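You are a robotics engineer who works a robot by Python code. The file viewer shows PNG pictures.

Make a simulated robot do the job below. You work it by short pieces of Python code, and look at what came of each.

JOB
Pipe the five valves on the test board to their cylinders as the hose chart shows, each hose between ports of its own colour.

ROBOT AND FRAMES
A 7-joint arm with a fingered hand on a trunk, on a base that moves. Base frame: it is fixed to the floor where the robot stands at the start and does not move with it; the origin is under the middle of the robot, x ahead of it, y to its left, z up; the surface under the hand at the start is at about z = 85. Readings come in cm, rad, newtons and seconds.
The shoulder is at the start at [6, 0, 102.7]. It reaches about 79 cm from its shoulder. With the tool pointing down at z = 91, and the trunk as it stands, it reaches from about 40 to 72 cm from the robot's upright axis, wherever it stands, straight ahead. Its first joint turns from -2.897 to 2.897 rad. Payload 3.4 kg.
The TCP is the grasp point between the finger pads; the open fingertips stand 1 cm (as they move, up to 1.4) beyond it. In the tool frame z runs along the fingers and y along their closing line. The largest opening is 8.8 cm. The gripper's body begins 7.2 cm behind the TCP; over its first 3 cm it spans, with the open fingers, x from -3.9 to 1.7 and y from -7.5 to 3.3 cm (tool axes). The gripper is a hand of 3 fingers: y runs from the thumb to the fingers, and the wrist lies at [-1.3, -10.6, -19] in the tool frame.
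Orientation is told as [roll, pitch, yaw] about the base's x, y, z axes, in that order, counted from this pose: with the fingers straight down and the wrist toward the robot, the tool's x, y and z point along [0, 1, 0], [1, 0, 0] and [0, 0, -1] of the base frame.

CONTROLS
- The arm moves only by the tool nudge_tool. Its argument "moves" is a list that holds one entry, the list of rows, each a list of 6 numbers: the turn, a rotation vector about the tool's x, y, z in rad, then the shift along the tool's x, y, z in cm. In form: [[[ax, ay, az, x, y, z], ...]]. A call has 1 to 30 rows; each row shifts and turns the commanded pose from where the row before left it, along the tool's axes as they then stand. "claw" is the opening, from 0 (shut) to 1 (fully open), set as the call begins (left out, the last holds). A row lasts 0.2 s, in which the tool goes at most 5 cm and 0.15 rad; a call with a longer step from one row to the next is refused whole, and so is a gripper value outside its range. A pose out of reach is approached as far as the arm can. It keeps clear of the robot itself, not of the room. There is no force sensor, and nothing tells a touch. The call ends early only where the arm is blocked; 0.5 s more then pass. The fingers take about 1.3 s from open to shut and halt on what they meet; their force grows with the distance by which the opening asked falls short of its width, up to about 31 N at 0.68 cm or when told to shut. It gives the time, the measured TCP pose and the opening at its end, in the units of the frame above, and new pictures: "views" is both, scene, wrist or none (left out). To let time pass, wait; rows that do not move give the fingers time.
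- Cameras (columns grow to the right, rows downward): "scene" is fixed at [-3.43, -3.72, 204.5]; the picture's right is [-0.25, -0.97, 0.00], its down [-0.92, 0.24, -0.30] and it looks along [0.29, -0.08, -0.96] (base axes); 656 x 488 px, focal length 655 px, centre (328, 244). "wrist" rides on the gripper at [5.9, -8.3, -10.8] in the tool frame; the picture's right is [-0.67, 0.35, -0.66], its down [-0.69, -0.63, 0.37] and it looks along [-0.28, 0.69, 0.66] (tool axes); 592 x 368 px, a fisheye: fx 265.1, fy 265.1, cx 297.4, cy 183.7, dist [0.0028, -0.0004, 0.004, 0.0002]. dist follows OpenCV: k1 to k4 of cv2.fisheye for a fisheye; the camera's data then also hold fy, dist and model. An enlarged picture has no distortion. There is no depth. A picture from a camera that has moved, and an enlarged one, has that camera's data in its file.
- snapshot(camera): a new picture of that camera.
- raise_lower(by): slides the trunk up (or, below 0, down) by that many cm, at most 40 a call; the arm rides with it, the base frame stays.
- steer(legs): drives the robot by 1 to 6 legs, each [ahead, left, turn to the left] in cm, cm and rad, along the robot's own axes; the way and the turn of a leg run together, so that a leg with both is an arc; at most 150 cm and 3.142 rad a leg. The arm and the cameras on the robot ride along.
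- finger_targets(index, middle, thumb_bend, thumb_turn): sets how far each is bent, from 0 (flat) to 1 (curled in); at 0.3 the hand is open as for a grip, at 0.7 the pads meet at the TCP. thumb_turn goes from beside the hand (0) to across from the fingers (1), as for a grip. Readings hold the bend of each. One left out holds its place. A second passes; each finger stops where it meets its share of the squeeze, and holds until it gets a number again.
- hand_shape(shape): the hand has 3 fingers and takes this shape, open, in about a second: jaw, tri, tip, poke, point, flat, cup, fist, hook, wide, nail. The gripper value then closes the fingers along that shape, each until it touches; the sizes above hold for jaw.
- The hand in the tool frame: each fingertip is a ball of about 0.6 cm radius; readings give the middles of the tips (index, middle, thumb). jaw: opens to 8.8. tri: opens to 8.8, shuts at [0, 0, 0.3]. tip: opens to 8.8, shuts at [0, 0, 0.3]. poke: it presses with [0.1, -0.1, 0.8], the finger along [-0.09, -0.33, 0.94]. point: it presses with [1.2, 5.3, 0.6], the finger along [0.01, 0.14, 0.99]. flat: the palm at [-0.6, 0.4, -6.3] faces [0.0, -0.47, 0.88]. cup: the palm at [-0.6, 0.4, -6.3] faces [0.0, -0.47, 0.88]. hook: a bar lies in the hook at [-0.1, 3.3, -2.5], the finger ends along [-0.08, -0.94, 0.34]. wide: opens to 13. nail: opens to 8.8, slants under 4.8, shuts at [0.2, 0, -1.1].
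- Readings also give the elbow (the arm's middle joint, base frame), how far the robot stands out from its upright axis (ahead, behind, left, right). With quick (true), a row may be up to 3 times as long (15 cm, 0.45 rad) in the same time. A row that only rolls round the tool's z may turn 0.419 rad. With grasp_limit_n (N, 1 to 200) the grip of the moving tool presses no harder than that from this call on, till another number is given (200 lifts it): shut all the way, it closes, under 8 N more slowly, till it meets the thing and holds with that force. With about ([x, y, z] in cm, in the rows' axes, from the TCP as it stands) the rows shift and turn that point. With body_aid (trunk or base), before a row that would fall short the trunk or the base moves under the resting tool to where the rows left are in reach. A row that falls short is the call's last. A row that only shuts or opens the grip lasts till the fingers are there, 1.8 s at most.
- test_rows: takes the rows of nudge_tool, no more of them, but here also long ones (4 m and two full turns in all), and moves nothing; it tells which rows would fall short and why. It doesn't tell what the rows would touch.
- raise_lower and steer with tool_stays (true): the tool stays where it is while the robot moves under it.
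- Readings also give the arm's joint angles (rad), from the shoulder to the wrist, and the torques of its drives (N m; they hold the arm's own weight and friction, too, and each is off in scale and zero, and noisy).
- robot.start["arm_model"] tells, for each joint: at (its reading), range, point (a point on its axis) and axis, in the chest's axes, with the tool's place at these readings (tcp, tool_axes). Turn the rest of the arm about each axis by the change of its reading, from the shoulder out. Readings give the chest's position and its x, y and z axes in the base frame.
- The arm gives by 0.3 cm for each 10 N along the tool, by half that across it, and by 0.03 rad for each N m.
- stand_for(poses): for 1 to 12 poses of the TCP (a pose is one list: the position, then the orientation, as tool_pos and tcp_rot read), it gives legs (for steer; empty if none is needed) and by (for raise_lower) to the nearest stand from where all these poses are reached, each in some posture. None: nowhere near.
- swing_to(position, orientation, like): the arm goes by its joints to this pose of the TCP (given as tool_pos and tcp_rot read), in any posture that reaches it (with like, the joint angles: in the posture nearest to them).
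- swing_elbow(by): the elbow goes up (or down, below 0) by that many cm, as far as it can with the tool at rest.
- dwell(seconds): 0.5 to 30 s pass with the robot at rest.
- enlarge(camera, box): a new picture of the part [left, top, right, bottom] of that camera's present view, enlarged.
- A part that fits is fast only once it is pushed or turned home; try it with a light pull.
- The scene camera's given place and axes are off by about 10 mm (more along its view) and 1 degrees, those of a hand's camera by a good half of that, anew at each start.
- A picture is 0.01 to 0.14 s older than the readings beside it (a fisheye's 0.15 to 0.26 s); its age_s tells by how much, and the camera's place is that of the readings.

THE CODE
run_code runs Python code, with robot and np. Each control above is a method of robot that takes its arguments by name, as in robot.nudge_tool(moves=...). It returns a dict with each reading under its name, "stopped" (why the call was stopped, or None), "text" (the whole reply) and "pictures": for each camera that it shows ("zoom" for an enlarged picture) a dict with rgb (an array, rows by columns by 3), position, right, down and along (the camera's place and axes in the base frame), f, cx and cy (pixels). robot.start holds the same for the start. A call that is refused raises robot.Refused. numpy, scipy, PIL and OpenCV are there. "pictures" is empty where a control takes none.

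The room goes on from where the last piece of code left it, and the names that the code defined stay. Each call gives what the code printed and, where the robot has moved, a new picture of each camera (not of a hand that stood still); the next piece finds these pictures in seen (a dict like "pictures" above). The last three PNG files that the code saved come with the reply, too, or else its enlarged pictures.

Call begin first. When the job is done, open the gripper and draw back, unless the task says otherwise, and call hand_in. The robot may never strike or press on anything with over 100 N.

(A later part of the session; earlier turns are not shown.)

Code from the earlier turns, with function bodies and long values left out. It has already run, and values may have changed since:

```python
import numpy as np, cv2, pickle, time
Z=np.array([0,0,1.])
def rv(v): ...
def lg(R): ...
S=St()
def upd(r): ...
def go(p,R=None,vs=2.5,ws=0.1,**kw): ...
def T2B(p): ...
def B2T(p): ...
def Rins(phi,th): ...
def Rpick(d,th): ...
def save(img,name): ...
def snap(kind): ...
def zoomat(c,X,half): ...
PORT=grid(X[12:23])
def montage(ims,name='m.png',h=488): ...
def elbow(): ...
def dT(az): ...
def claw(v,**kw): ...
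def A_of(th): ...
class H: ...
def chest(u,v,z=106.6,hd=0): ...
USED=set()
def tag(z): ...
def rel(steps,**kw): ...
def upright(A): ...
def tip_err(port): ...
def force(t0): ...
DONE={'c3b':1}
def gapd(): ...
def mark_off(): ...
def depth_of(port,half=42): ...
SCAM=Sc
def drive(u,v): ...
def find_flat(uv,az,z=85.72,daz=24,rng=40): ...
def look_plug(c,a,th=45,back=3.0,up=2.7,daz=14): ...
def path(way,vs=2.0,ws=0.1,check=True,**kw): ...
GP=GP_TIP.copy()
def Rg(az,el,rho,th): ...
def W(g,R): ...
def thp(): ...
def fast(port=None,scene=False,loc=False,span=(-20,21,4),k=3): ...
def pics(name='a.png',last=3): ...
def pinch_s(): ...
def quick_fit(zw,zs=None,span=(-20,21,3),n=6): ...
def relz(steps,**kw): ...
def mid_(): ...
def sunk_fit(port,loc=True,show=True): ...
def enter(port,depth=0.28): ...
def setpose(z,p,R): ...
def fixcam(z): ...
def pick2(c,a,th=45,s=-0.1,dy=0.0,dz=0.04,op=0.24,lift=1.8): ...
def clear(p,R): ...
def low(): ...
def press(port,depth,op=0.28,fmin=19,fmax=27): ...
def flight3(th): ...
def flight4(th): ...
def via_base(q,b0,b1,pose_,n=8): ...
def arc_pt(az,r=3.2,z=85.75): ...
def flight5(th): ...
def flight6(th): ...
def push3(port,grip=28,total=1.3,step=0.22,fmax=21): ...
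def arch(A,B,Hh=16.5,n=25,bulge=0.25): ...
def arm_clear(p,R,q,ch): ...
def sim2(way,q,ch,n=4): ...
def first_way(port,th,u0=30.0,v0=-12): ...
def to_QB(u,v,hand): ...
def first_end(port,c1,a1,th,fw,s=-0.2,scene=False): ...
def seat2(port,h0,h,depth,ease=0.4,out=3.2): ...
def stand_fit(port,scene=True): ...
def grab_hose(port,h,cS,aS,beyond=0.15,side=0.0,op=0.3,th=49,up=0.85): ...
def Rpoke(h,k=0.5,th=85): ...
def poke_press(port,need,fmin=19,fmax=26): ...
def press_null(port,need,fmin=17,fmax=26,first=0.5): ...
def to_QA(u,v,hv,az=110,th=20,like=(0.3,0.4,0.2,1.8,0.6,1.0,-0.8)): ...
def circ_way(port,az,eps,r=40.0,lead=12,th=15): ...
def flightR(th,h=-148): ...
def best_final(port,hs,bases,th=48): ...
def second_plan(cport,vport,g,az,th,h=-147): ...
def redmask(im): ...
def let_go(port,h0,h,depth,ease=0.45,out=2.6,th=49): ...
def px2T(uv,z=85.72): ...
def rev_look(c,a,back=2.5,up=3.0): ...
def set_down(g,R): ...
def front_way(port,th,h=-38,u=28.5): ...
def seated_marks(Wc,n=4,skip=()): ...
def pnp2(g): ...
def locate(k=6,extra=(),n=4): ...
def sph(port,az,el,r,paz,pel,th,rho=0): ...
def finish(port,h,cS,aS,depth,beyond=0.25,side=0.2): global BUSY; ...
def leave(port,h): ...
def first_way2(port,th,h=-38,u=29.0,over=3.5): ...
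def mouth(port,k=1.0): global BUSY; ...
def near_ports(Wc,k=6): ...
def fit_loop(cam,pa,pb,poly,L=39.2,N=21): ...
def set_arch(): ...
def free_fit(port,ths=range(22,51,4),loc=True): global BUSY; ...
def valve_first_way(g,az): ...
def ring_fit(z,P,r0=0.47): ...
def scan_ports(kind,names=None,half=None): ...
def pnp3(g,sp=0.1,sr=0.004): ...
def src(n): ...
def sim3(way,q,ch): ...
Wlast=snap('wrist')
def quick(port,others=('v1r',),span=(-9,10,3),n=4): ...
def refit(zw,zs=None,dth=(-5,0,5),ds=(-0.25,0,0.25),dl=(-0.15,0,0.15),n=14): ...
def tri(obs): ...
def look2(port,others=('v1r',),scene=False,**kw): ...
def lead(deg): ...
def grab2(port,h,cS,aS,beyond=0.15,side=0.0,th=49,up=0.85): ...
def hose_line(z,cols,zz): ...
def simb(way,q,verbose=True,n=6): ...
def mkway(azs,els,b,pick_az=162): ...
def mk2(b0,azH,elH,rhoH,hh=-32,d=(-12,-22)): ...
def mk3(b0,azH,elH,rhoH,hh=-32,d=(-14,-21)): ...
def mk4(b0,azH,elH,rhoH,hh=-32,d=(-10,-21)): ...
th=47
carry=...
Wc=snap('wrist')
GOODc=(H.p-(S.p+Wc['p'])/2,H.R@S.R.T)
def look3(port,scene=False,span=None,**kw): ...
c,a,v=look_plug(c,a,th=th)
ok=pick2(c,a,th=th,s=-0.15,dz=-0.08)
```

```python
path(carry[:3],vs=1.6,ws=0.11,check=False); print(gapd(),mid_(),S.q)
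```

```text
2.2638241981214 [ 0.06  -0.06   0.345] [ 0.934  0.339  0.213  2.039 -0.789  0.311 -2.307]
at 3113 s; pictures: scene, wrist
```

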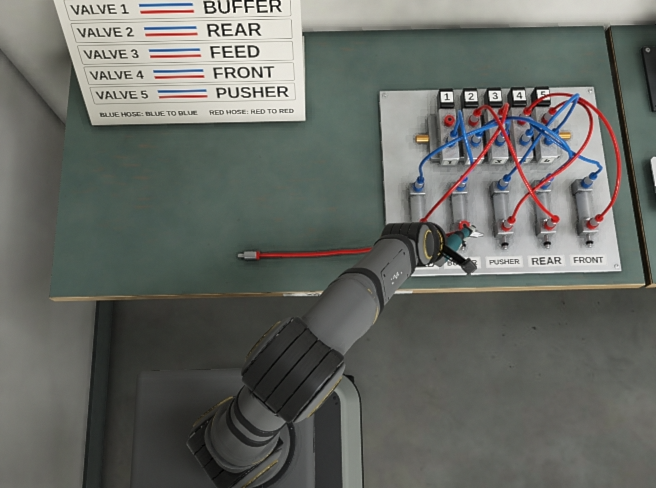

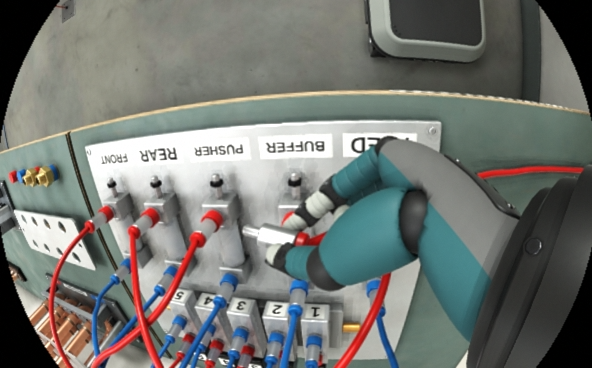

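```python
port='c2r'; BUSY={port}; H.good=GOODc; H.log=[]
path(carry[3:5]+[W((33.9,-30.1,94.4),Rins(-42,th))],vs=1.5,ws=0.12,check=False); print(gapd(),mid_(),S.q)
quick(port,others=(),span=(-16,17,4))
if H.v>0.5 and 32<thp()<68:
    relz([(Z*0.5-tip_err(port),upright(H.A),0.45)],ws=0.08)
    look2(port,others=(),dth=(-3,0,3),ds=(0,),dl=(-0.12,0,0.12),n=8)
pics(last=2); print(H.log,S.q)
```

```text
2.2134588317834147 [ 0.035 -0.035  0.35 ] [ 1.894  1.075  1.134  1.707 -0.01   0.476 -2.344]
t3117 score 0.71/0.00 th 39.6 ay -0.06 c [0.272 0.009 0.449] dtip 0.00 axis [-0.128  0.046 -0.991] tip-port [-0.271  0.085  1.22 ]
   rings ['c2r'] [0.] true-read [ 0.   -0.    0.02] gap 2.21 real 1.8+0.3 s
pinch at s -0.24, plug outward by -0.07, gap 2.21
t3118 score 0.78/0.00 th 41.2 ay -0.04 c [0.268 0.008 0.437] dtip 0.00 axis [ 0.036 -0.002 -0.999] tip-port [ 0.227 -0.036  0.521]
pinch at s -0.23, plug outward by -0.09, gap 2.21
   rings ['c2r'] [0.] true-read [ 0.01 -0.14  0.11] gap 2.21
[(3116.8, 39.6), (3117.7, 41.2)] [ 1.993  1.23   1.206  1.768 -0.037  0.391 -2.496]
at 3118 s; pictures: scene, wrist, a.png
```

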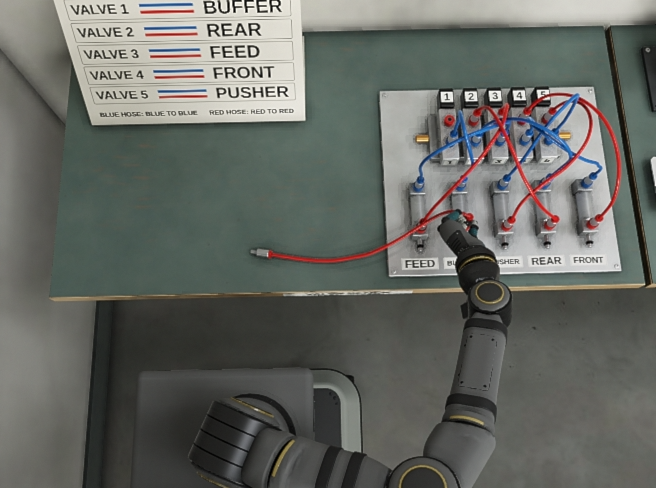

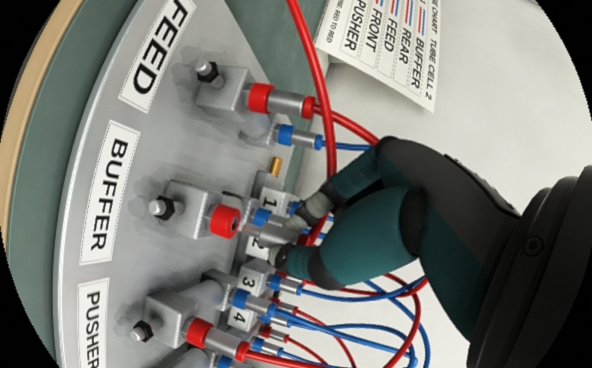

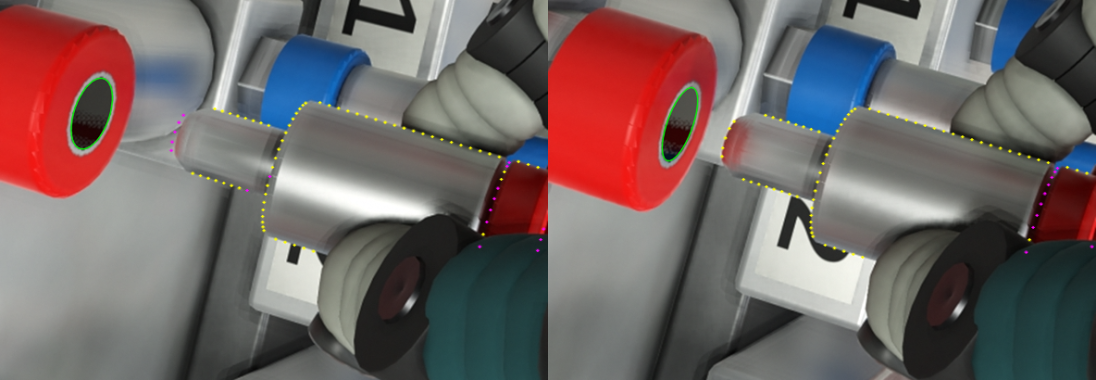

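```python
relz([(Z*0.42-tip_err(port),upright(H.A),0.3)])
look3(port,dth=(-2,0,2),ds=(0,),dl=(-0.12,0,0.12),n=10); e=tip_err(port)
if H.v>0.55 and np.linalg.norm(e[:2])<0.25:
    F=enter(port,0.3)
    save(zoomat(setpose(Wlast,S.p,S.R),PORT[port]+Z*1.0,36)['rgb'],'b.png')
pics(last=1); print(H.log,S.q,S.tips)
```

```text
pnp c1r:0.1 c3r:0.8 c3b:0.9 true-read [ 0.09  0.01 -0.03]
t3118 score 0.78/0.00 th 41.3 ay -0.04 c [0.275 0.005 0.433] dtip 0.00 axis [ 0.005 -0.001 -1.   ] tip-port [0.006 0.059 0.446]
pinch at s -0.23, plug outward by -0.10, gap 2.21
entered, force [ 0.1 -0.4 -1.8]
[(3116.8, 39.6), (3117.7, 41.2), (3118.5, 41.3)] [ 1.967  1.206  1.178  1.756 -0.042  0.398 -2.471] [[ 0.05  1.07  0.41]
 [-0.62 -0.03 -4.85]
 [ 0.02 -1.14  0.29]]
at 3120 s; pictures: scene, wrist, b.png, a.png
```

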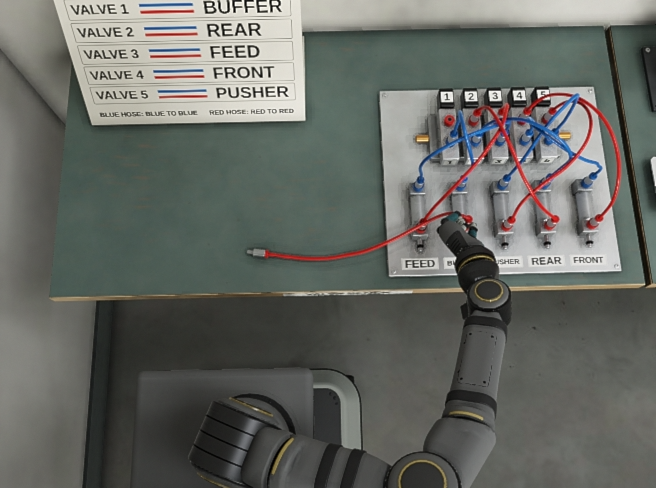

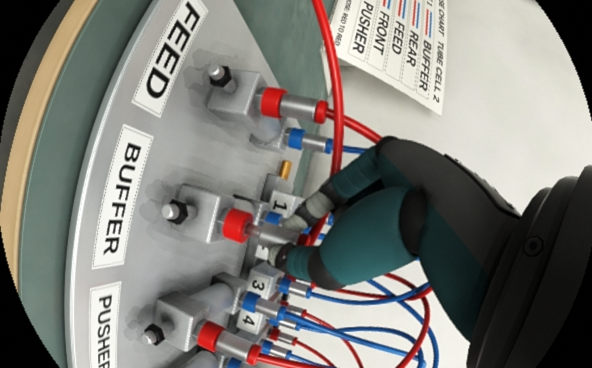

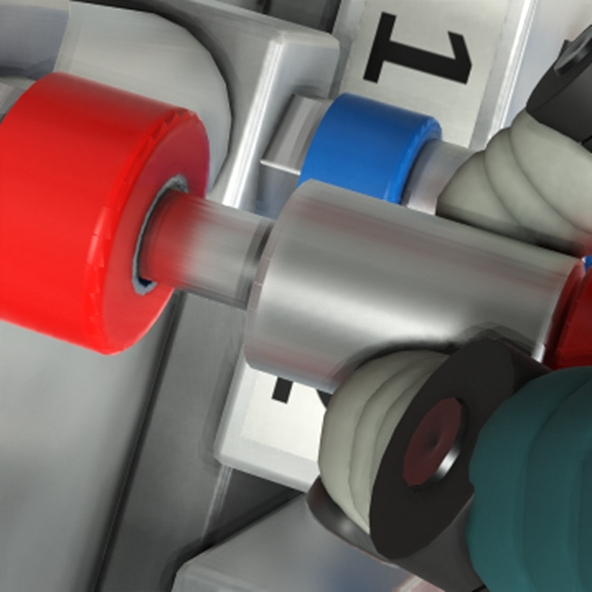

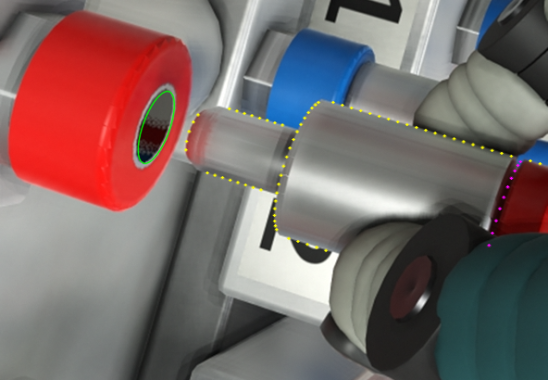

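```python
def servo_push(port,n=7,fmax=16,step=0.22):
    for k in range(n):
        dep=-tip_err(port)[2]; s=(mid_()-H.c)@H.a; outw=-(mid_()-H.c)@np.array([-H.a[2],0,H.a[0]])
        if H.v<0.45 or gapd()<1.85 or dep>1.15 or s>0.4 or outw>0.27: print('stop: v %.2f gap %.2f dep %.2f s %.2f out %.2f'%(H.v,gapd(),dep,s,outw)); break
        lat=H.A*[1,1,0]*1.6; nl=np.linalg.norm(lat); lat*=min(1,0.2/(nl+1e-9))
        rel([(-Z*(step if nl<0.14 else step*0.4)+lat,np.zeros(3),0.15)]); F=force(H.t0); print('F',np.round(F,1)); sunk_fit(port)
        if -F[2]>fmax: break
sunk_fit(port); servo_push(port); pics(last=2); print(S.tips)
```

```text
pnp c1r:0.0 c3b:0.1 true-read [ 0.12 -0.01  0.16]
sunk: score 0.72 depth 0.20 tilt [-0.02 -0.   -1.  ] tip [-0.01  0.02 -0.2 ] pinch-port [-0.02 -0.07  2.3 ]
pinch at s -0.24, plug outward by -0.03, gap 2.21
F [-2.5  0.2 -2. ]
  pnp c1r:0.0 c3b:0.0 true-read [ 0.07 -0.04  0.14]
sunk: score 0.69 depth 0.30 tilt [-0.04  0.   -1.  ] tip [-0.02 -0.   -0.3 ] pinch-port [-0.03 -0.06  2.19]
pinch at s -0.23, plug outward by 0.05, gap 2.10
F [-5.1  0.5 -2.5]
  pnp c1r:0.1 c3b:0.1 true-read [ 0.34 -0.12  0.05]
sunk: score 0.63 depth 0.34 tilt [-0.03 -0.02 -1.  ] tip [-0.01  0.01 -0.34] pinch-port [-0.02 -0.04  2.07]
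pinch at s -0.16, plug outward by -0.01, gap 1.97
F [-5.6  0.2 -3.8]
  pnp c1r:0.1 c3b:0.1 true-read [ 0.17 -0.1   0.25]
sunk: score 0.60 depth 0.51 tilt [-0.03 -0.03 -1.  ] tip [-0.02  0.02 -0.51] pinch-port [-0.03 -0.03  1.9 ]
pinch at s -0.16, plug outward by -0.02, gap 1.97
F [-5.7  0.  -6.1]
  pnp c1r:0.1 c3b:0.1 true-read [ 0.14 -0.01  0.07]
sunk: score 0.58 depth 0.62 tilt [-0.   -0.04 -1.  ] tip [-0.01  0.01 -0.62] pinch-port [-0.06 -0.01  1.75]
pinch at s -0.12, plug outward by -0.03, gap 1.95
F [-6.1 -0.9 -7. ]
  pnp c1r:0.0 c3b:0.1 true-read [ 0.03 -0.04  0.07]
sunk: score 0.59 depth 0.70 tilt [-0.01 -0.03 -1.  ] tip [-0.02  0.   -0.7 ] pinch-port [-0.06 -0.05  1.63]
pinch at s -0.07, plug outward by -0.03, gap 1.95
F [-6.  -1.2 -8.8]
  pnp c1r:0.1 c3b:0.2 true-read [0.1  0.02 0.16]
sunk: score 0.59 depth 0.71 tilt [-0.03 -0.02 -1.  ] tip [-0.03  0.01 -0.71] pinch-port [-0.08 -0.1   1.57]
pinch at s -0.02, plug outward by -0.02, gap 2.03
F [-5.8 -1.  -9.8]
  pnp c1r:0.0 c3b:0.0 true-read [ 0.13 -0.13  0.07]
sunk: score 0.56 depth 0.79 tilt [-0.01 -0.03 -1.  ] tip [-0.01 -0.   -0.79] pinch-port [-0.09 -0.02  1.47]
pinch at s -0.00, plug outward by 0.01, gap 1.91
[[ 0.13  0.96  0.45]
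 [-0.62 -0.03 -4.85]
 [-0.37 -0.85  0.12]]
at 3126 s; pictures: scene, wrist, a.png
```

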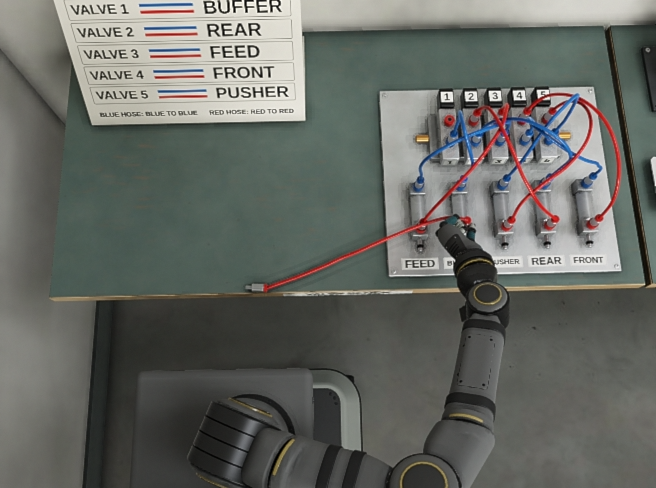

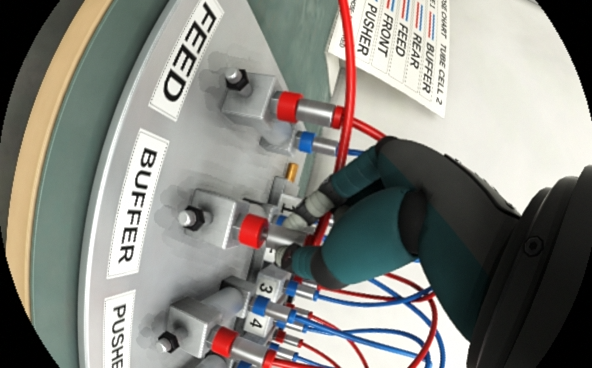

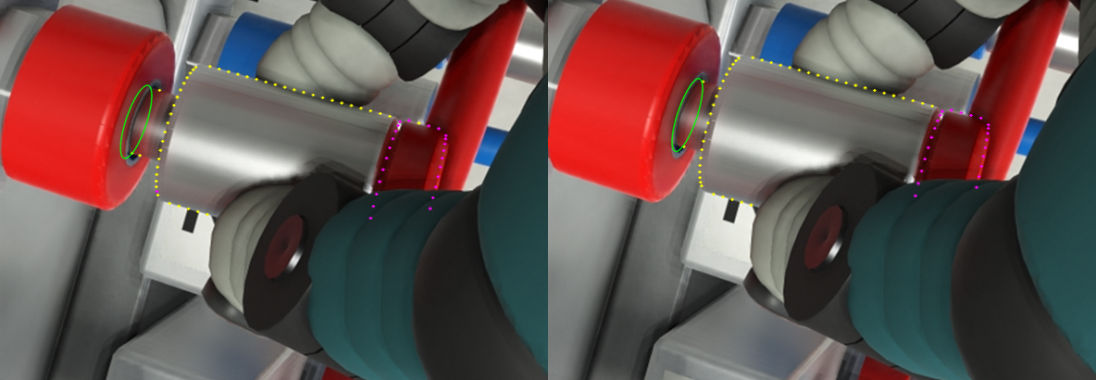

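```python
def servo_push(port,n=7,fmax=16,step=0.22,gmin=1.78):
    for k in range(n):
        dep=-tip_err(port)[2]; s=(mid_()-H.c)@H.a; outw=-(mid_()-H.c)@np.array([-H.a[2],0,H.a[0]])
        if H.v<0.42 or gapd()<gmin or dep>1.15 or s>0.45 or outw>0.27: print('stop: v %.2f gap %.2f dep %.2f s %.2f out %.2f'%(H.v,gapd(),dep,s,outw)); break
        lat=H.A*[1,1,0]*1.2; nl=np.linalg.norm(lat); lat*=min(1,0.15/(nl+1e-9))
        rel([(-Z*step+lat,np.zeros(3),0.15)]); F=force(H.t0); print('F',np.round(F,1)); sunk_fit(port)
        if -F[2]>fmax: break
servo_push(port,n=4,fmax=16); pics(last=2); print(S.tips)
```

```text
F [-3.5 -2.9 -8.7]
  pnp c1r:0.0 c3b:0.1 true-read [ 0.04 -0.09  0.23]
sunk: score 0.59 depth 0.94 tilt [-0.02 -0.02 -1.  ] tip [-0.02 -0.   -0.94] pinch-port [-0.1  -0.06  1.26]
pinch at s 0.06, plug outward by 0.01, gap 1.91
F [ -5.   -2.8 -10.5]
  pnp c1r:0.1 c3b:0.1 true-read [ 0.1  -0.08  0.03]
sunk: score 0.52 depth 1.20 tilt [ 0.1  -0.02 -0.99] tip [ 0.11  0.   -1.2 ] pinch-port [-0.1  -0.06  0.99]
pinch at s 0.05, plug outward by -0.07, gap 1.91
stop: v 0.52 gap 1.91 dep 1.20 s 0.05 out -0.07
[[ 0.13  0.96  0.45]
 [-0.62 -0.03 -4.85]
 [-0.37 -0.85  0.12]]
at 3128 s; pictures: scene, wrist, a.png
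```

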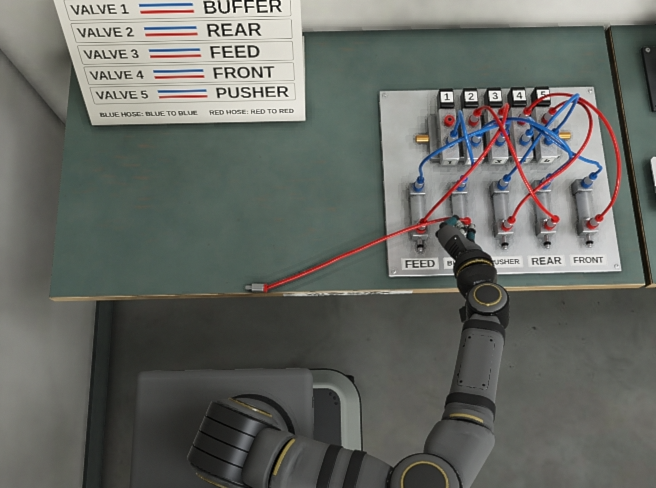

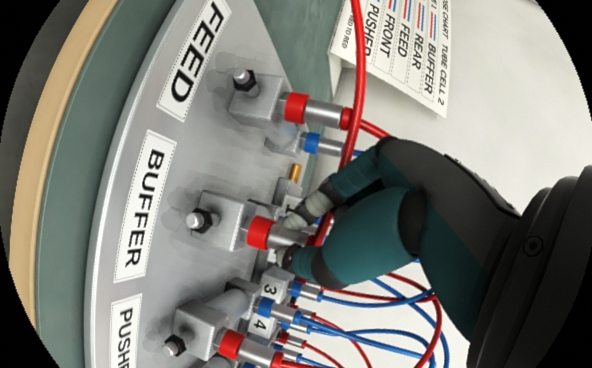

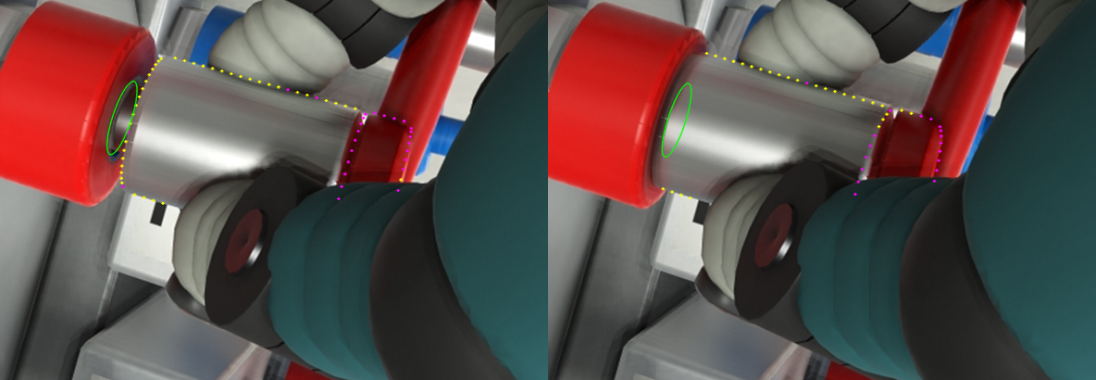

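```python
rel([(-Z*0.25,np.zeros(3),0.15)]); print(force(H.t0))
rel([(Z*0.6+T2B([0.15,0.1,0]),np.zeros(3),0.25)]); print(force(H.t0))
print({k:v for k,v in S.r.items() if k not in ('text','pictures')})
z1=zoomat(SCAM,T2B([32,-25,95]),45); z2=zoomat(SCAM,T2B([26,6,86]),45); montage([z1['rgb'],z2['rgb']],'a.png',488)
```

```text
[ -5.734  -2.589 -12.333]
[ 0.046 -0.982 -3.818]
{'stopped': None, 'time_s': 3129.3, 'tool_pos': [26.54, -36.28, 91.64], 'tcp_rot': [-0.851, -0.034, 0.636], 'width': 0.47, 'shape': 'tip', 'bend': [0.64, 1.0, 0.67, 1.0], 'fingertips': [[0.1, 0.95, 0.46], [-0.7, -0.19, -5.02], [-0.37, -1.01, 0.19]], 'joint angles': [1.965, 1.25, 1.162, 1.747, -0.061, 0.387, -2.494], 'joint torques': [-0.16, -7.88, 3.26, -1.82, -0.07, -0.19, 0.06], 'elbow': [-12.56, -14.08, 117.05], "joints allow a turn about the tool's z of": [6.283, -4.189], 'trunk travel left (down, up)': [-57.5, 1.5], 'robot x, y, heading': [-6.44, 9.68, -0.211], 'stands out': [43.9, 28.0, 27.0, 41.7], 'chest position': [-6.67, 9.62, 110.05], 'chest axes': [[0.9769, -0.2137, 0.0012], [0.2137, 0.9769, -0.0002], [-0.0012, 0.0004, 1.0]]}
at 3129 s; pictures: scene, wrist, a.png
```

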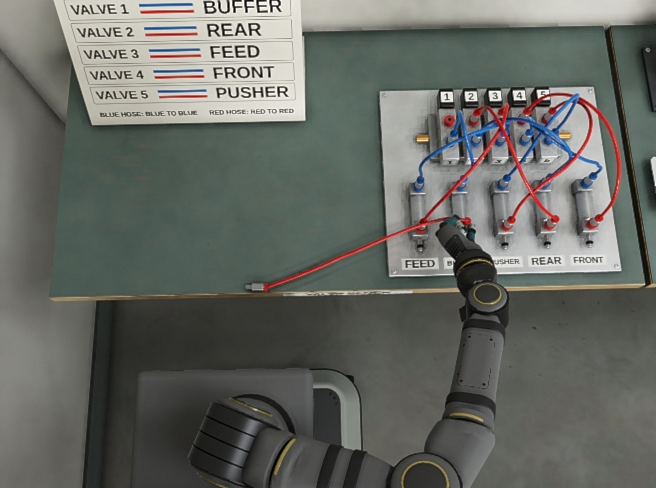

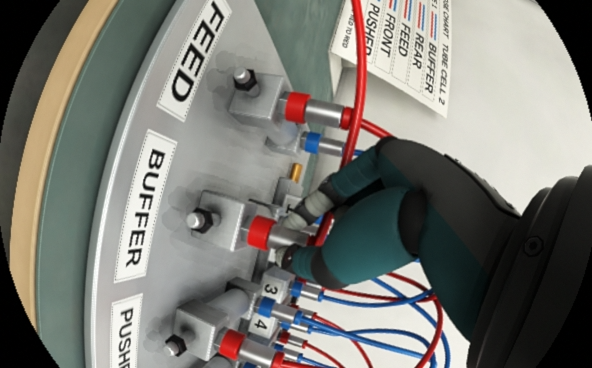

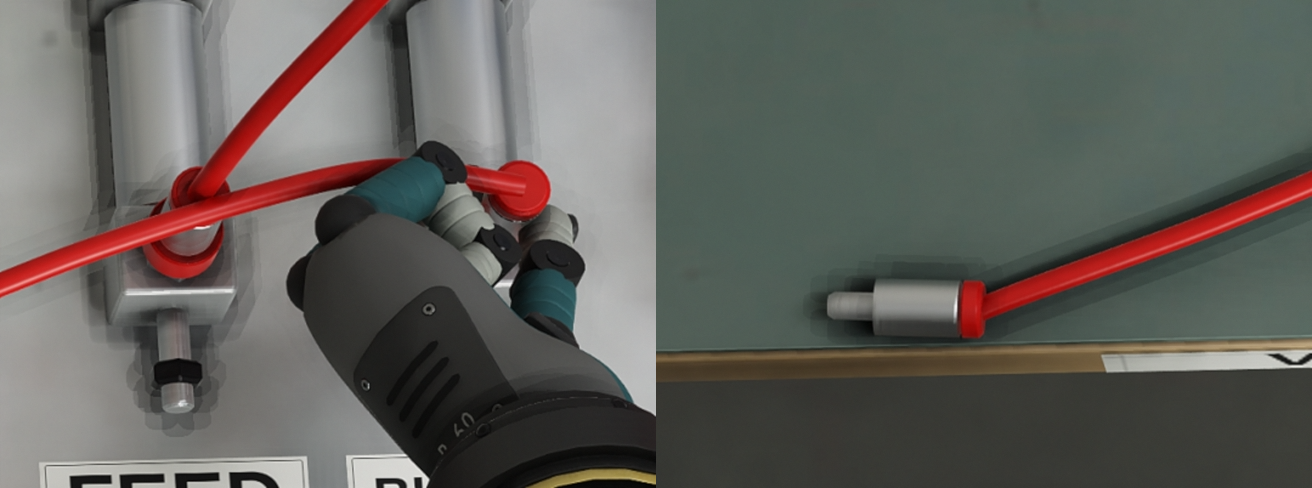

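```python
upd(robot.finger_targets(thumb_bend=0.56)); print(S.tips,force(H.t0))
go(S.p-dT(-42)*1.2,S.R,vs=0.25); print(S.tips)
z1=zoomat(SCAM,T2B([32,-25,95]),45); z2=zoomat(SCAM,T2B([26,6,86]),45); montage([z1['rgb'],z2['rgb']],'a.png',488)
```

```text
[[ 0.13  1.19  0.52]
 [-0.7  -0.19 -5.02]
 [-0.47 -2.17  0.22]] [-2.648 -0.662  0.922]
[[ 0.17  0.95  0.51]
 [-0.7  -0.19 -5.02]
 [-0.47 -2.08  0.17]]
at 3132 s; pictures: scene, wrist, a.png
```

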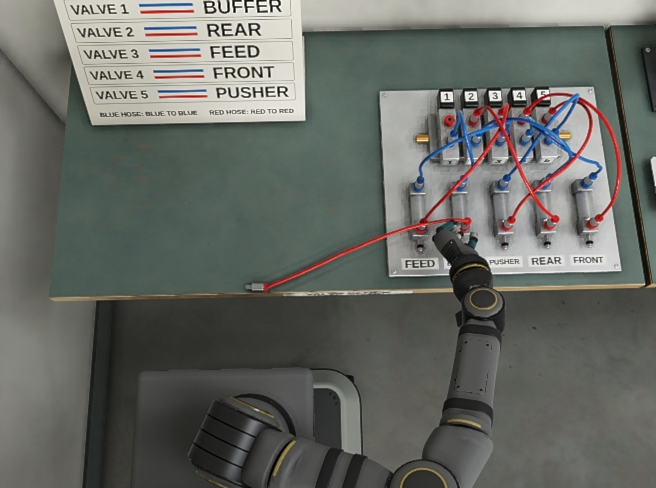

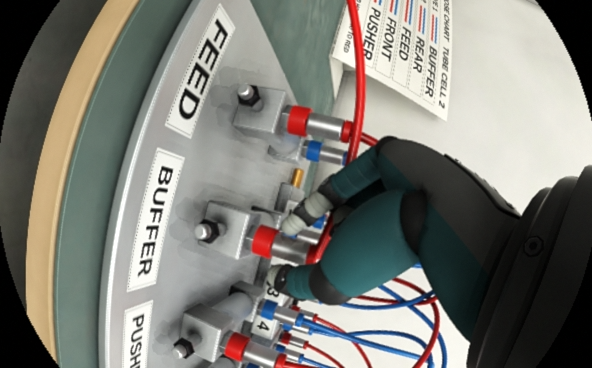

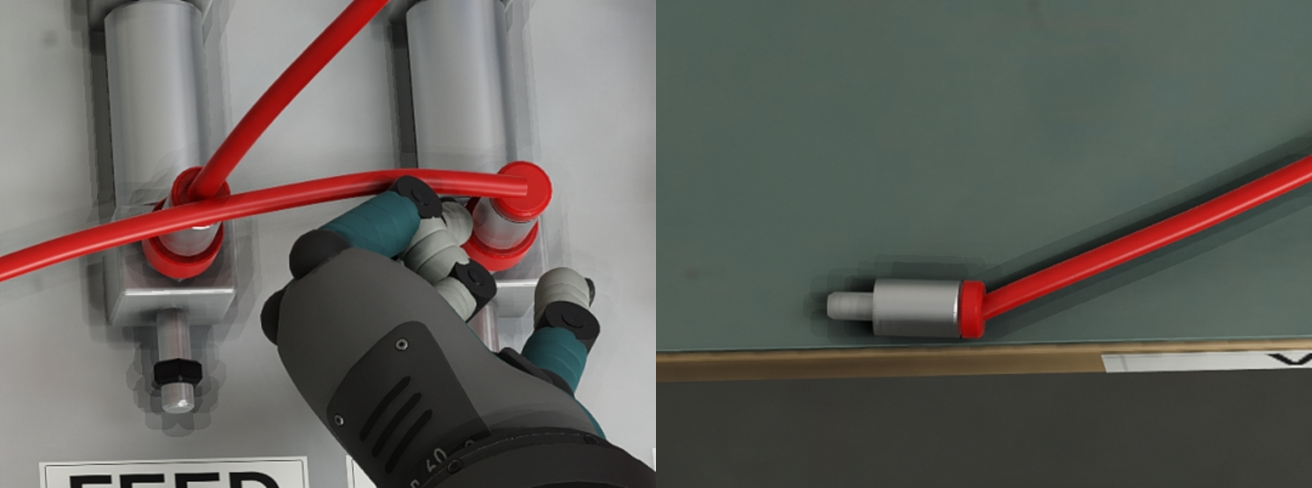

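```python
go(S.p+dT(160)*2.2+Z*0.2,S.R,vs=0.4)
go(S.p+dT(200)*1.5+Z*2.8,S.R,vs=0.7)
locate(k=6); d,v=depth_of(port); print('depth',d,v)
z2=zoomat(SCAM,T2B([28,-10,88]),130); montage([H.seat,z2['rgb']],'a.png',488)
```

```text
pnp fallback: few marks ['c3r']
depth 1.1809902219107187 0.5689193733236521
at 3135 s; pictures: scene, wrist, a.png
```

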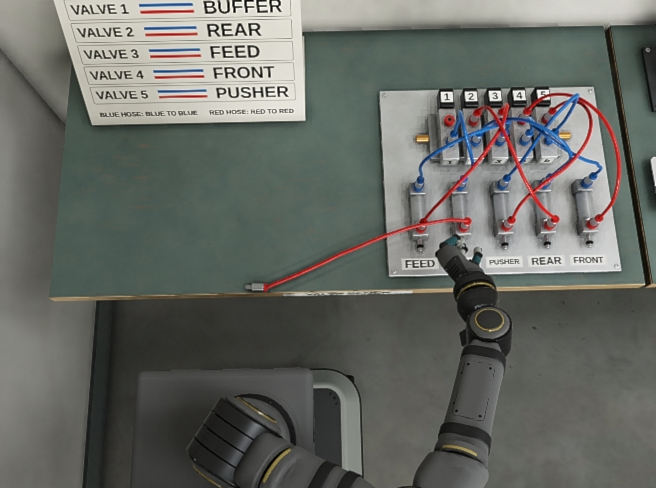

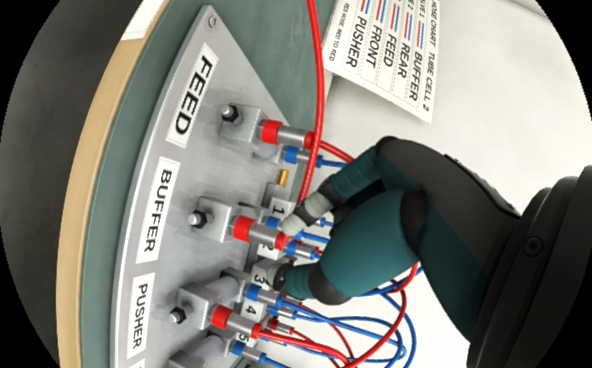

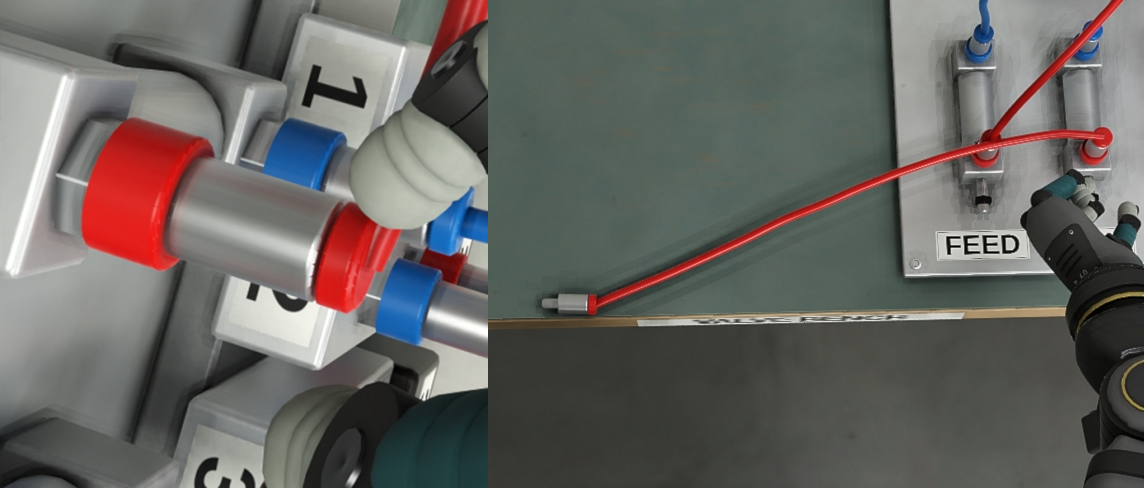

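```python
USED.add('c2r'); BUSY=set(); DONE['c2r']=d; H.good=(np.zeros(3),np.eye(3))
path([W((25,-30,101),Rins(-42,45))],vs=1.5)
upd(robot.hand_shape(shape='tip')); claw(0.24,grasp_limit_n=200)
H.col='r'; c,a,_,v=find_flat(px2T((256,287)),89); save(H.find,'a.png')
th=51; ANC=PORT['c2r']+Z*2.7
def simb(way,q,verbose=True,n=6):
    (p,R),b=way[0]; q=np.array(q,float); em=0; jm=9; fm=9; lo=np.array(robot.start['arm_model']['range'])
    for (p1,R1),b1 in way:
        w=lg(R.T@R1); f=hd=9; e1=0; dq=0
        for t in np.linspace(0,1,n+1)[1:]:
            bb=np.array(b)+(np.array(b1)-b)*t; q0=q
            q,e,fo,ha=arm_clear(p+(p1-p)*t,R@rv(w*t),q,chest(*bb)); f=min(f,fo); hd=min(hd,ha); e1=max(e1,e); dq=max(dq,abs(q-q0).max())
            jm=min(jm,(q-lo[:,0]).min(),(lo[:,1]-q).min())
        em=max(em,e1); fm=min(fm,f)
        if verbose: print(np.round(B2T(p1+R1@GP),1),b1,'q',np.round(q,2),'err %.2f step %.2f fore %.1f hand %.1f chart %.1f L %.1f'%(e1,dq,f,hd,clear(p1,R1),np.linalg.norm(p1+R1@(GP-1.4*A_of(th))-ANC)))
        p,R,b=p1,R1,b1
    return em,jm,fm,q
g=B2T(c); B0=(-17,2,110); B1=(-8,-5,110); B2=(1.8,-10,110); RA=Rg(88,40,0,th); RB=Rg(75,42,0,th)
WL=[(W((g[0],g[1],85.8),Rpick(a,th)),B0),(W((26.5,7.3,92),Rg(94,2,0,th)),B0),(W((27.5,4.5,106),Rg(95,18,0,th)),B0),(W((27.5,-4,119),Rg(92,32,0,th)),B0),(W((27,-13,126.5),RA),B0),(W((36,-20,126.5),RA),B1),(W((34,-21,131),RB),B1),(W((43.8,-26,131),RB),B2),
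    (W((52,-22,125.5),Rg(60,25,0,th)),B2),(W((59,-22,115),Rg(50,0,0,th)),B2),(W((59,-26,105),Rg(46,-30,0,th)),B2),(W((56.3,-28,99.5),Rg(46,-58,0,th)),B2),(W((54.3,-28.7,96),Rins(-134,th-4)),B2)]
r=simb(WL,[0.7,0.45,0.3,2.0,1.3,0.8,-1.3])
```

```text
plug [24.452  7.665 85.72 ] az 86.8 score 0.60
[24.5  7.7 85.8] (-17, 2, 110) q [ 0.77  0.76  0.36  2.34  1.89  0.79 -2.03] err 0.00 step 0.74 fore 9.0 hand 9.0 chart 9.0 L 38.3
[26.5  7.3 92. ] (-17, 2, 110) q [ 0.79  0.59  0.4   2.25  1.54  0.81 -1.6 ] err 0.00 step 0.07 fore 9.0 hand 9.0 chart 9.0 L 36.7
[ 27.5   4.5 106. ] (-17, 2, 110) q [ 0.92  0.36  0.43  2.13  1.35  1.18 -1.06] err 0.00 step 0.11 fore 9.0 hand 9.0 chart 9.0 L 36.0
[ 27.5  -4.  119. ] (-17, 2, 110) q [ 1.1   0.3   0.42  1.87  1.34  1.52 -0.64] err 0.00 step 0.07 fore 9.0 hand 9.0 chart 9.0 L 35.8
[ 27.  -13.  126.5] (-17, 2, 110) q [ 1.28  0.42  0.48  1.56  1.35  1.66 -0.35] err 0.00 step 0.06 fore 9.0 hand 9.0 chart 9.0 L 36.7
[ 36.  -20.  126.5] (-8, -5, 110) q [ 1.38  0.44  0.61  1.56  1.31  1.62 -0.34] err 0.00 step 0.02 fore 9.0 hand 9.0 chart 9.0 L 33.6
[ 34. -21. 131.] (-8, -5, 110) q [ 1.59  0.19  0.66  1.74  1.49  1.57 -0.28] err 0.00 step 0.05 fore 9.0 hand 9.0 chart 9.0 L 37.6
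[ 43.8 -26.  131. ] (1.8, -10, 110) q [ 1.6   0.19  0.68  1.74  1.49  1.57 -0.28] err 0.00 step 0.00 fore 9.0 hand 9.0 chart 9.0 L 38.1
[ 52.  -22.  125.5] (1.8, -10, 110) q [ 1.45  0.03  0.72  1.89  1.51  1.07 -0.43] err 0.00 step 0.09 fore 9.0 hand 9.0 chart 9.0 L 36.7
[ 59. -22. 115.] (1.8, -10, 110) q [ 1.18  0.2   0.76  1.83  1.03  0.44 -0.27] err 0.00 step 0.14 fore 9.0 hand 7.8 chart 9.0 L 33.2
[ 59. -26. 105.] (1.8, -10, 110) q [ 0.52  0.32  0.18  1.73 -0.08  0.37  0.58] err 0.00 step 0.20 fore 7.9 hand 4.1 chart 9.0 L 27.4
[ 56.3 -28.   99.5] (1.8, -10, 110) q [ 0.11  0.45 -0.15  1.67 -0.64  0.6   0.96] err 0.00 step 0.12 fore 7.2 hand 2.7 chart 9.0 L 23.1
[ 54.3 -28.7  96. ] (1.8, -10, 110) q [-0.13  0.77 -0.27  1.45 -0.92  1.04  1.  ] err 0.00 step 0.08 fore 7.9 hand 3.1 chart 9.0 L 20.9
at 3140 s; pictures: scene, wrist, a.png
```

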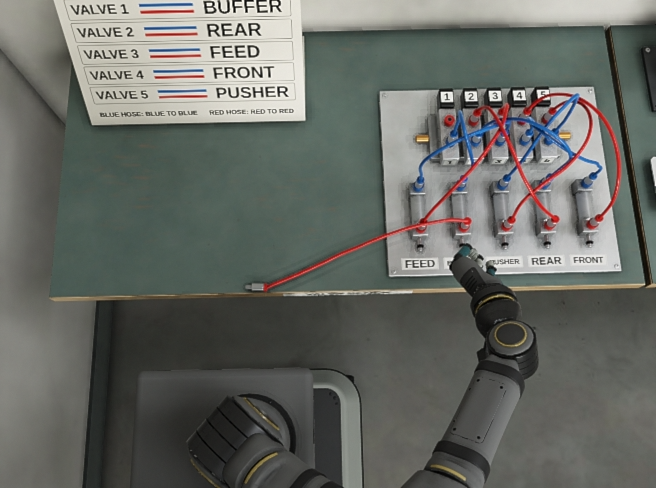

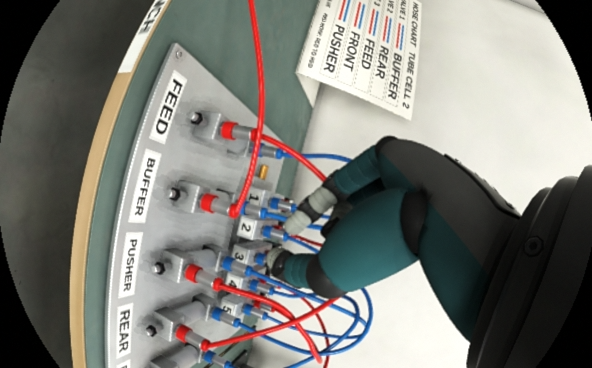

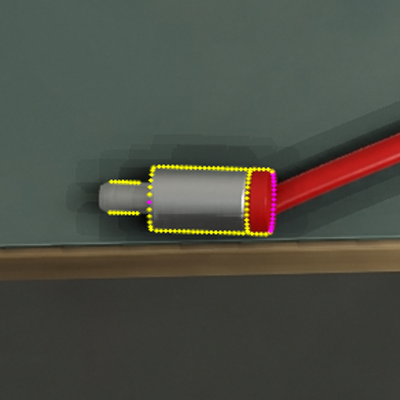

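```python
to_QA(-17,2,4,az=92,th=40,like=(0.8,0.4,0.4,2.1,1.4,1.0,-1.2)); print(B2T(S.p),B2T(S.cp))
wl=[w for w,b in WL]; claw(0.15,grasp_limit_n=200)
path(wl[2:5],vs=3.0,ws=0.12); print(S.q)
drive(*B1[:2]); path([wl[6]],vs=2.5); drive(*B2[:2]); print(B2T(S.p),S.q)
for w_ in wl[8:]:
    path([w_],vs=2.0,ws=0.11); print(S.q,S.r['time_s'])
H.good=(np.zeros(3),np.eye(3)); locate(k=6,extra=['v1r']); print(B2T(H.p-S.p),lg(H.R@S.R.T))
Wc=snap('wrist'); GOODv=(H.p-(S.p+Wc['p'])/2,H.R@S.R.T); print(B2T(GOODv[0]),elbow())
save(zoomat(SCAM,T2B([50,-28,100]),70)['rgb'],'a.png')
```

```text
swing q [ 0.834  0.112  0.487  2.166  1.196  0.812 -1.014] elbow [-18.473  -1.138 135.76 ]
[ 28.825   3.854 105.08 ] [-17.014   1.827 110.2  ]
[ 1.147  0.394  0.318  1.569  1.405  1.696 -0.363]
[ 43.76 -26.19 130.98] [ 1.232  0.162  0.272  1.742  1.552  1.627 -0.29 ]
[ 1.079  0.028  0.351  1.887  1.517  1.082 -0.433] 3159.3
[ 0.867  0.169  0.422  1.834  1.152  0.478 -0.356] 3161.8
[ 0.349  0.323 -0.014  1.733  0.115  0.356  0.429] 3163.5
[-0.084  0.483 -0.389  1.663 -0.452  0.557  0.827] 3165.0
[-0.283  0.819 -0.48   1.449 -0.75   0.96   0.918] 3166.7
  pnp v1r:0.1 v1b:0.6 v2b:0.4 true-read [ 0.01  0.29 -0.01]
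[ 0.015  0.289 -0.013] [-0.001 -0.004  0.   ]
[-0.     0.249  0.016] [ 28.619  -5.919 125.7  ]
at 3167 s; pictures: scene, wrist, a.png
```

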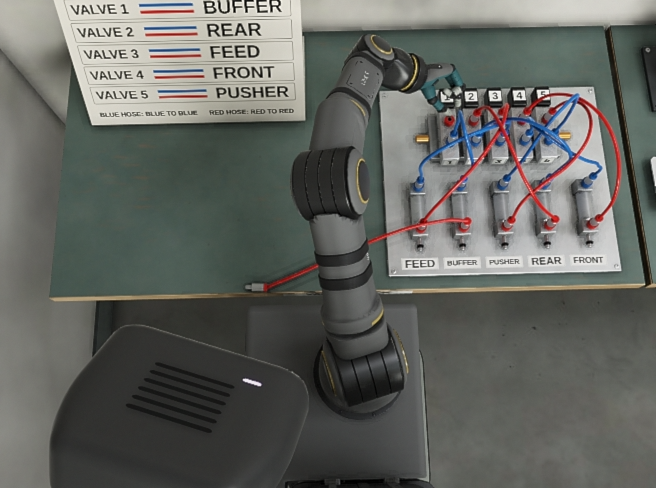

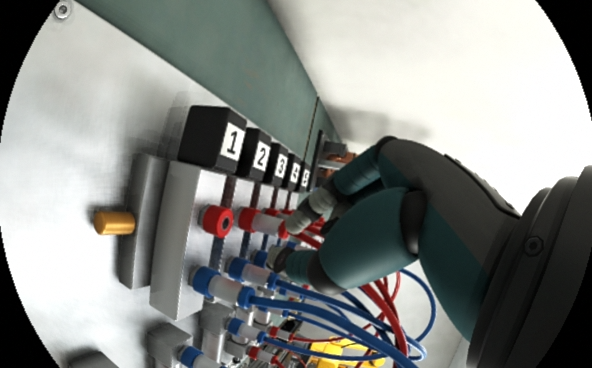

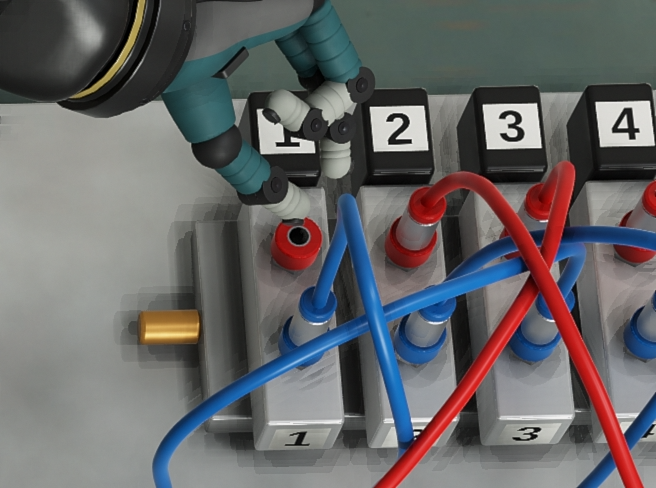

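```python
H.good=(np.zeros(3),np.eye(3))
path(wl[11:6:-1],vs=2.5,ws=0.12); print(S.q)
drive(*B0[:2]); claw(0.24,grasp_limit_n=200); print(B2T(S.p))
path([wl[3],wl[2]],vs=3.0,ws=0.12); print(S.q,elbow())
H.col='r'; c,a,v=look_plug(c,a,th=th); save(H.look,'a.png'); print(S.q)
```

```text
[ 1.244  0.162  0.284  1.745  1.546  1.627 -0.304]
[ 24.621 -14.387 130.79 ]
[ 0.892  0.363  0.419  2.122  1.351  1.182 -1.061] [ -2.598  -6.772 133.03 ]
wrist fit [24.622  7.391 85.719] az 87.1 score 0.90 shift [ 0.17  -0.274 -0.001]
[ 0.874  0.67   0.387  2.335  1.707  0.777 -1.864]
at 3182 s; pictures: scene, wrist, a.png
```

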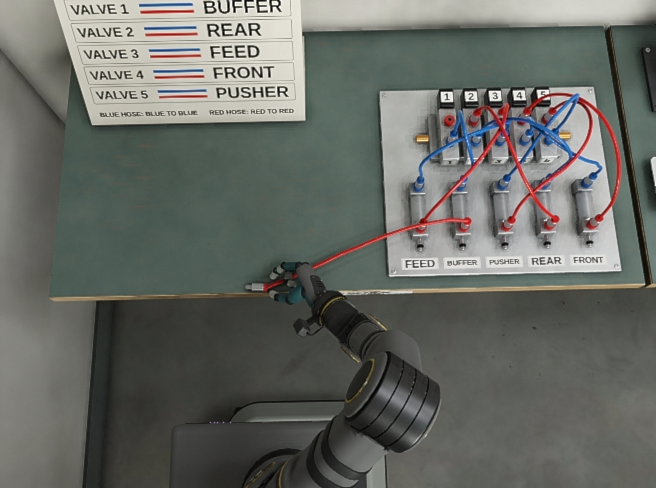

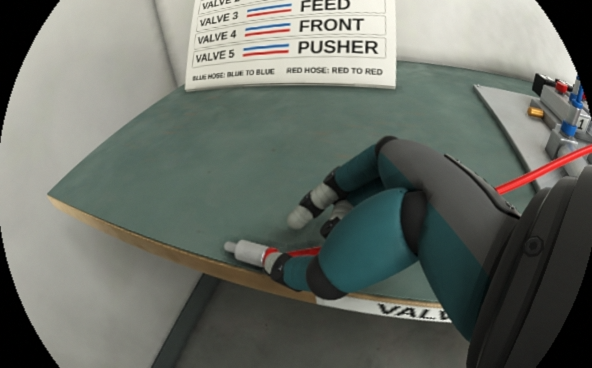

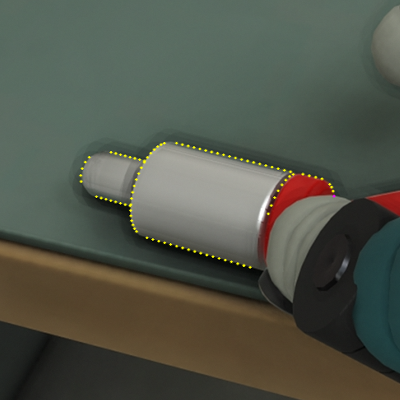

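```python
ok=pick2(c,a,th=th,s=-0.15,dz=-0.06,dy=0.1)
if ok:
    H.col='r'; fast(span=(-12,13,3)); pinch_s(); pics(last=1)
```

```text
pick err [ 0.05 -0.04  0.15] tip gaps 2.31 2.12 2.14 mid [ 0.125 -0.36   0.385]
t3187 score 0.77/0.00 th 51.3 ay -0.06 c [ 0.194 -0.23   0.439] dtip 0.00 axis [-0.012  1.    -0.012]
pinch at s -0.19, plug outward by -0.10, gap 2.14
at 3187 s; pictures: scene, wrist, a.png
```

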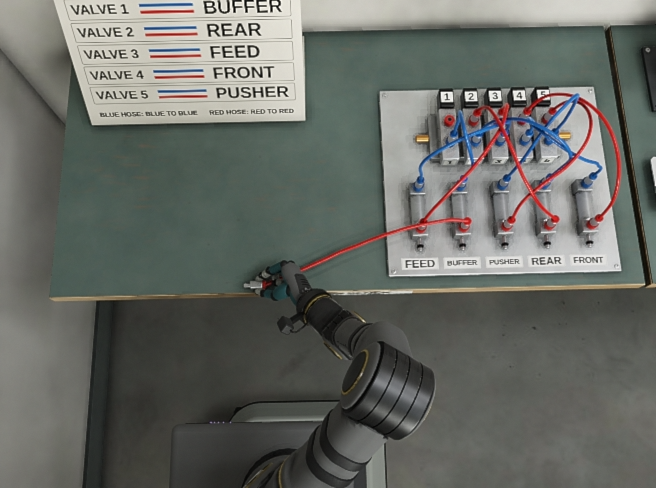

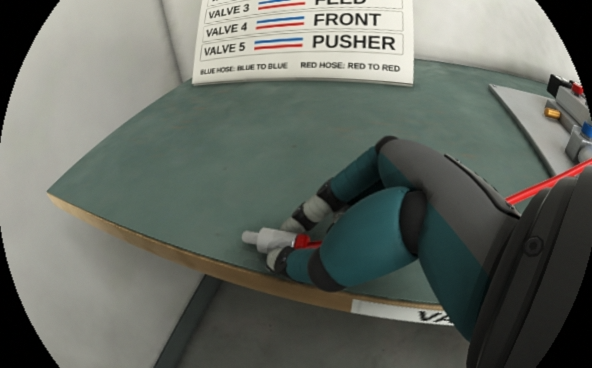

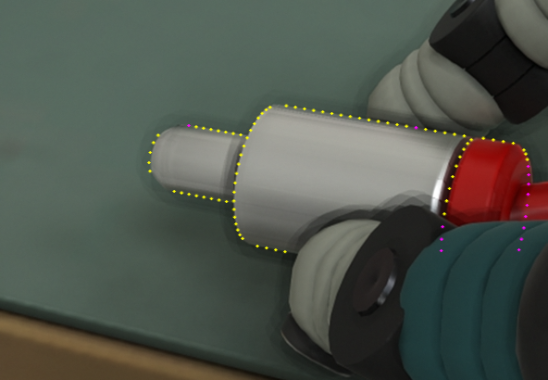

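```python
path(wl[1:5],vs=2.5,ws=0.11,check=False); print(gapd(),mid_())
drive(*B1[:2]); path([W((34,-21.5,131.3),RB)],vs=2.0,check=False); print(gapd(),mid_(),S.q)
save(zoomat(SCAM,T2B([38,-27,102]),80)['rgb'],'a.png')
```

```text
2.1014756719981316 [-0.03  -0.355  0.375]
2.1526495302301303 [ 0.015 -0.235  0.305] [ 1.264  0.18   0.307  1.714  1.541  1.628 -0.284]
at 3195 s; pictures: scene, wrist, a.png
```

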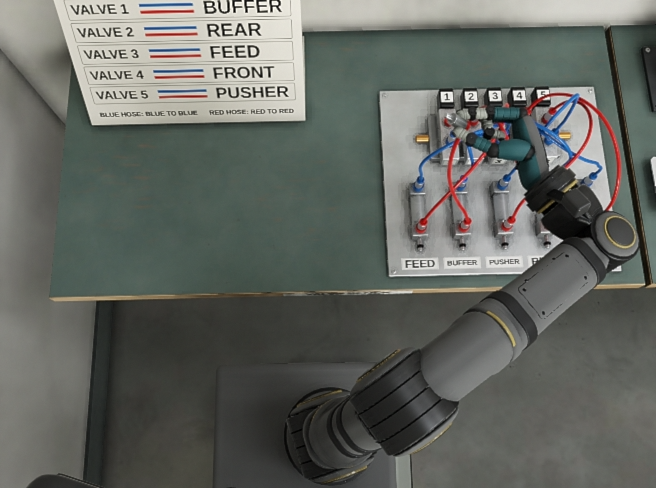

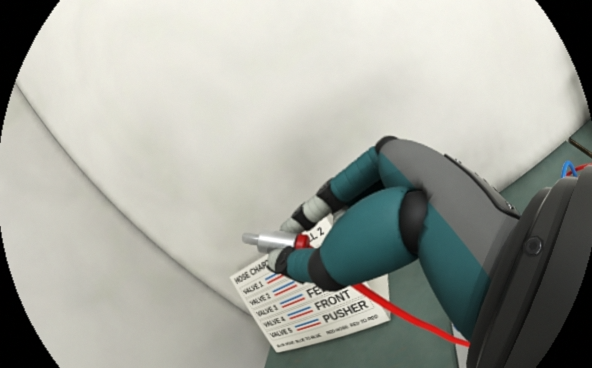

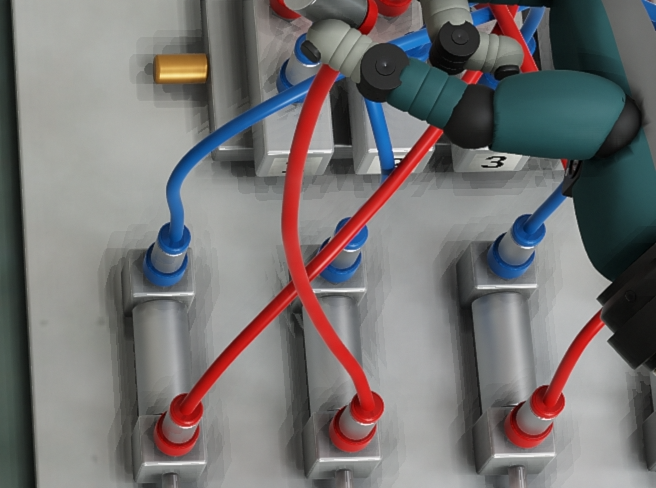

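```python
path([W((34,-21,130.8),RB)],vs=2.0,check=False); drive(*B2[:2]); print(B2T(S.p),gapd())
path(wl[8:11],vs=2.2,ws=0.12,check=False); print(gapd(),mid_(),S.q)
save(zoomat(SCAM,T2B([46,-27,102]),85)['rgb'],'a.png')
```

```text
[ 43.671 -26.495 130.74 ] 2.1526495302301303
2.078196333362178 [ 0.075 -0.29   0.37 ] [ 0.349  0.325 -0.003  1.733  0.065  0.353  0.48 ]
at 3201 s; pictures: scene, wrist, a.png
```

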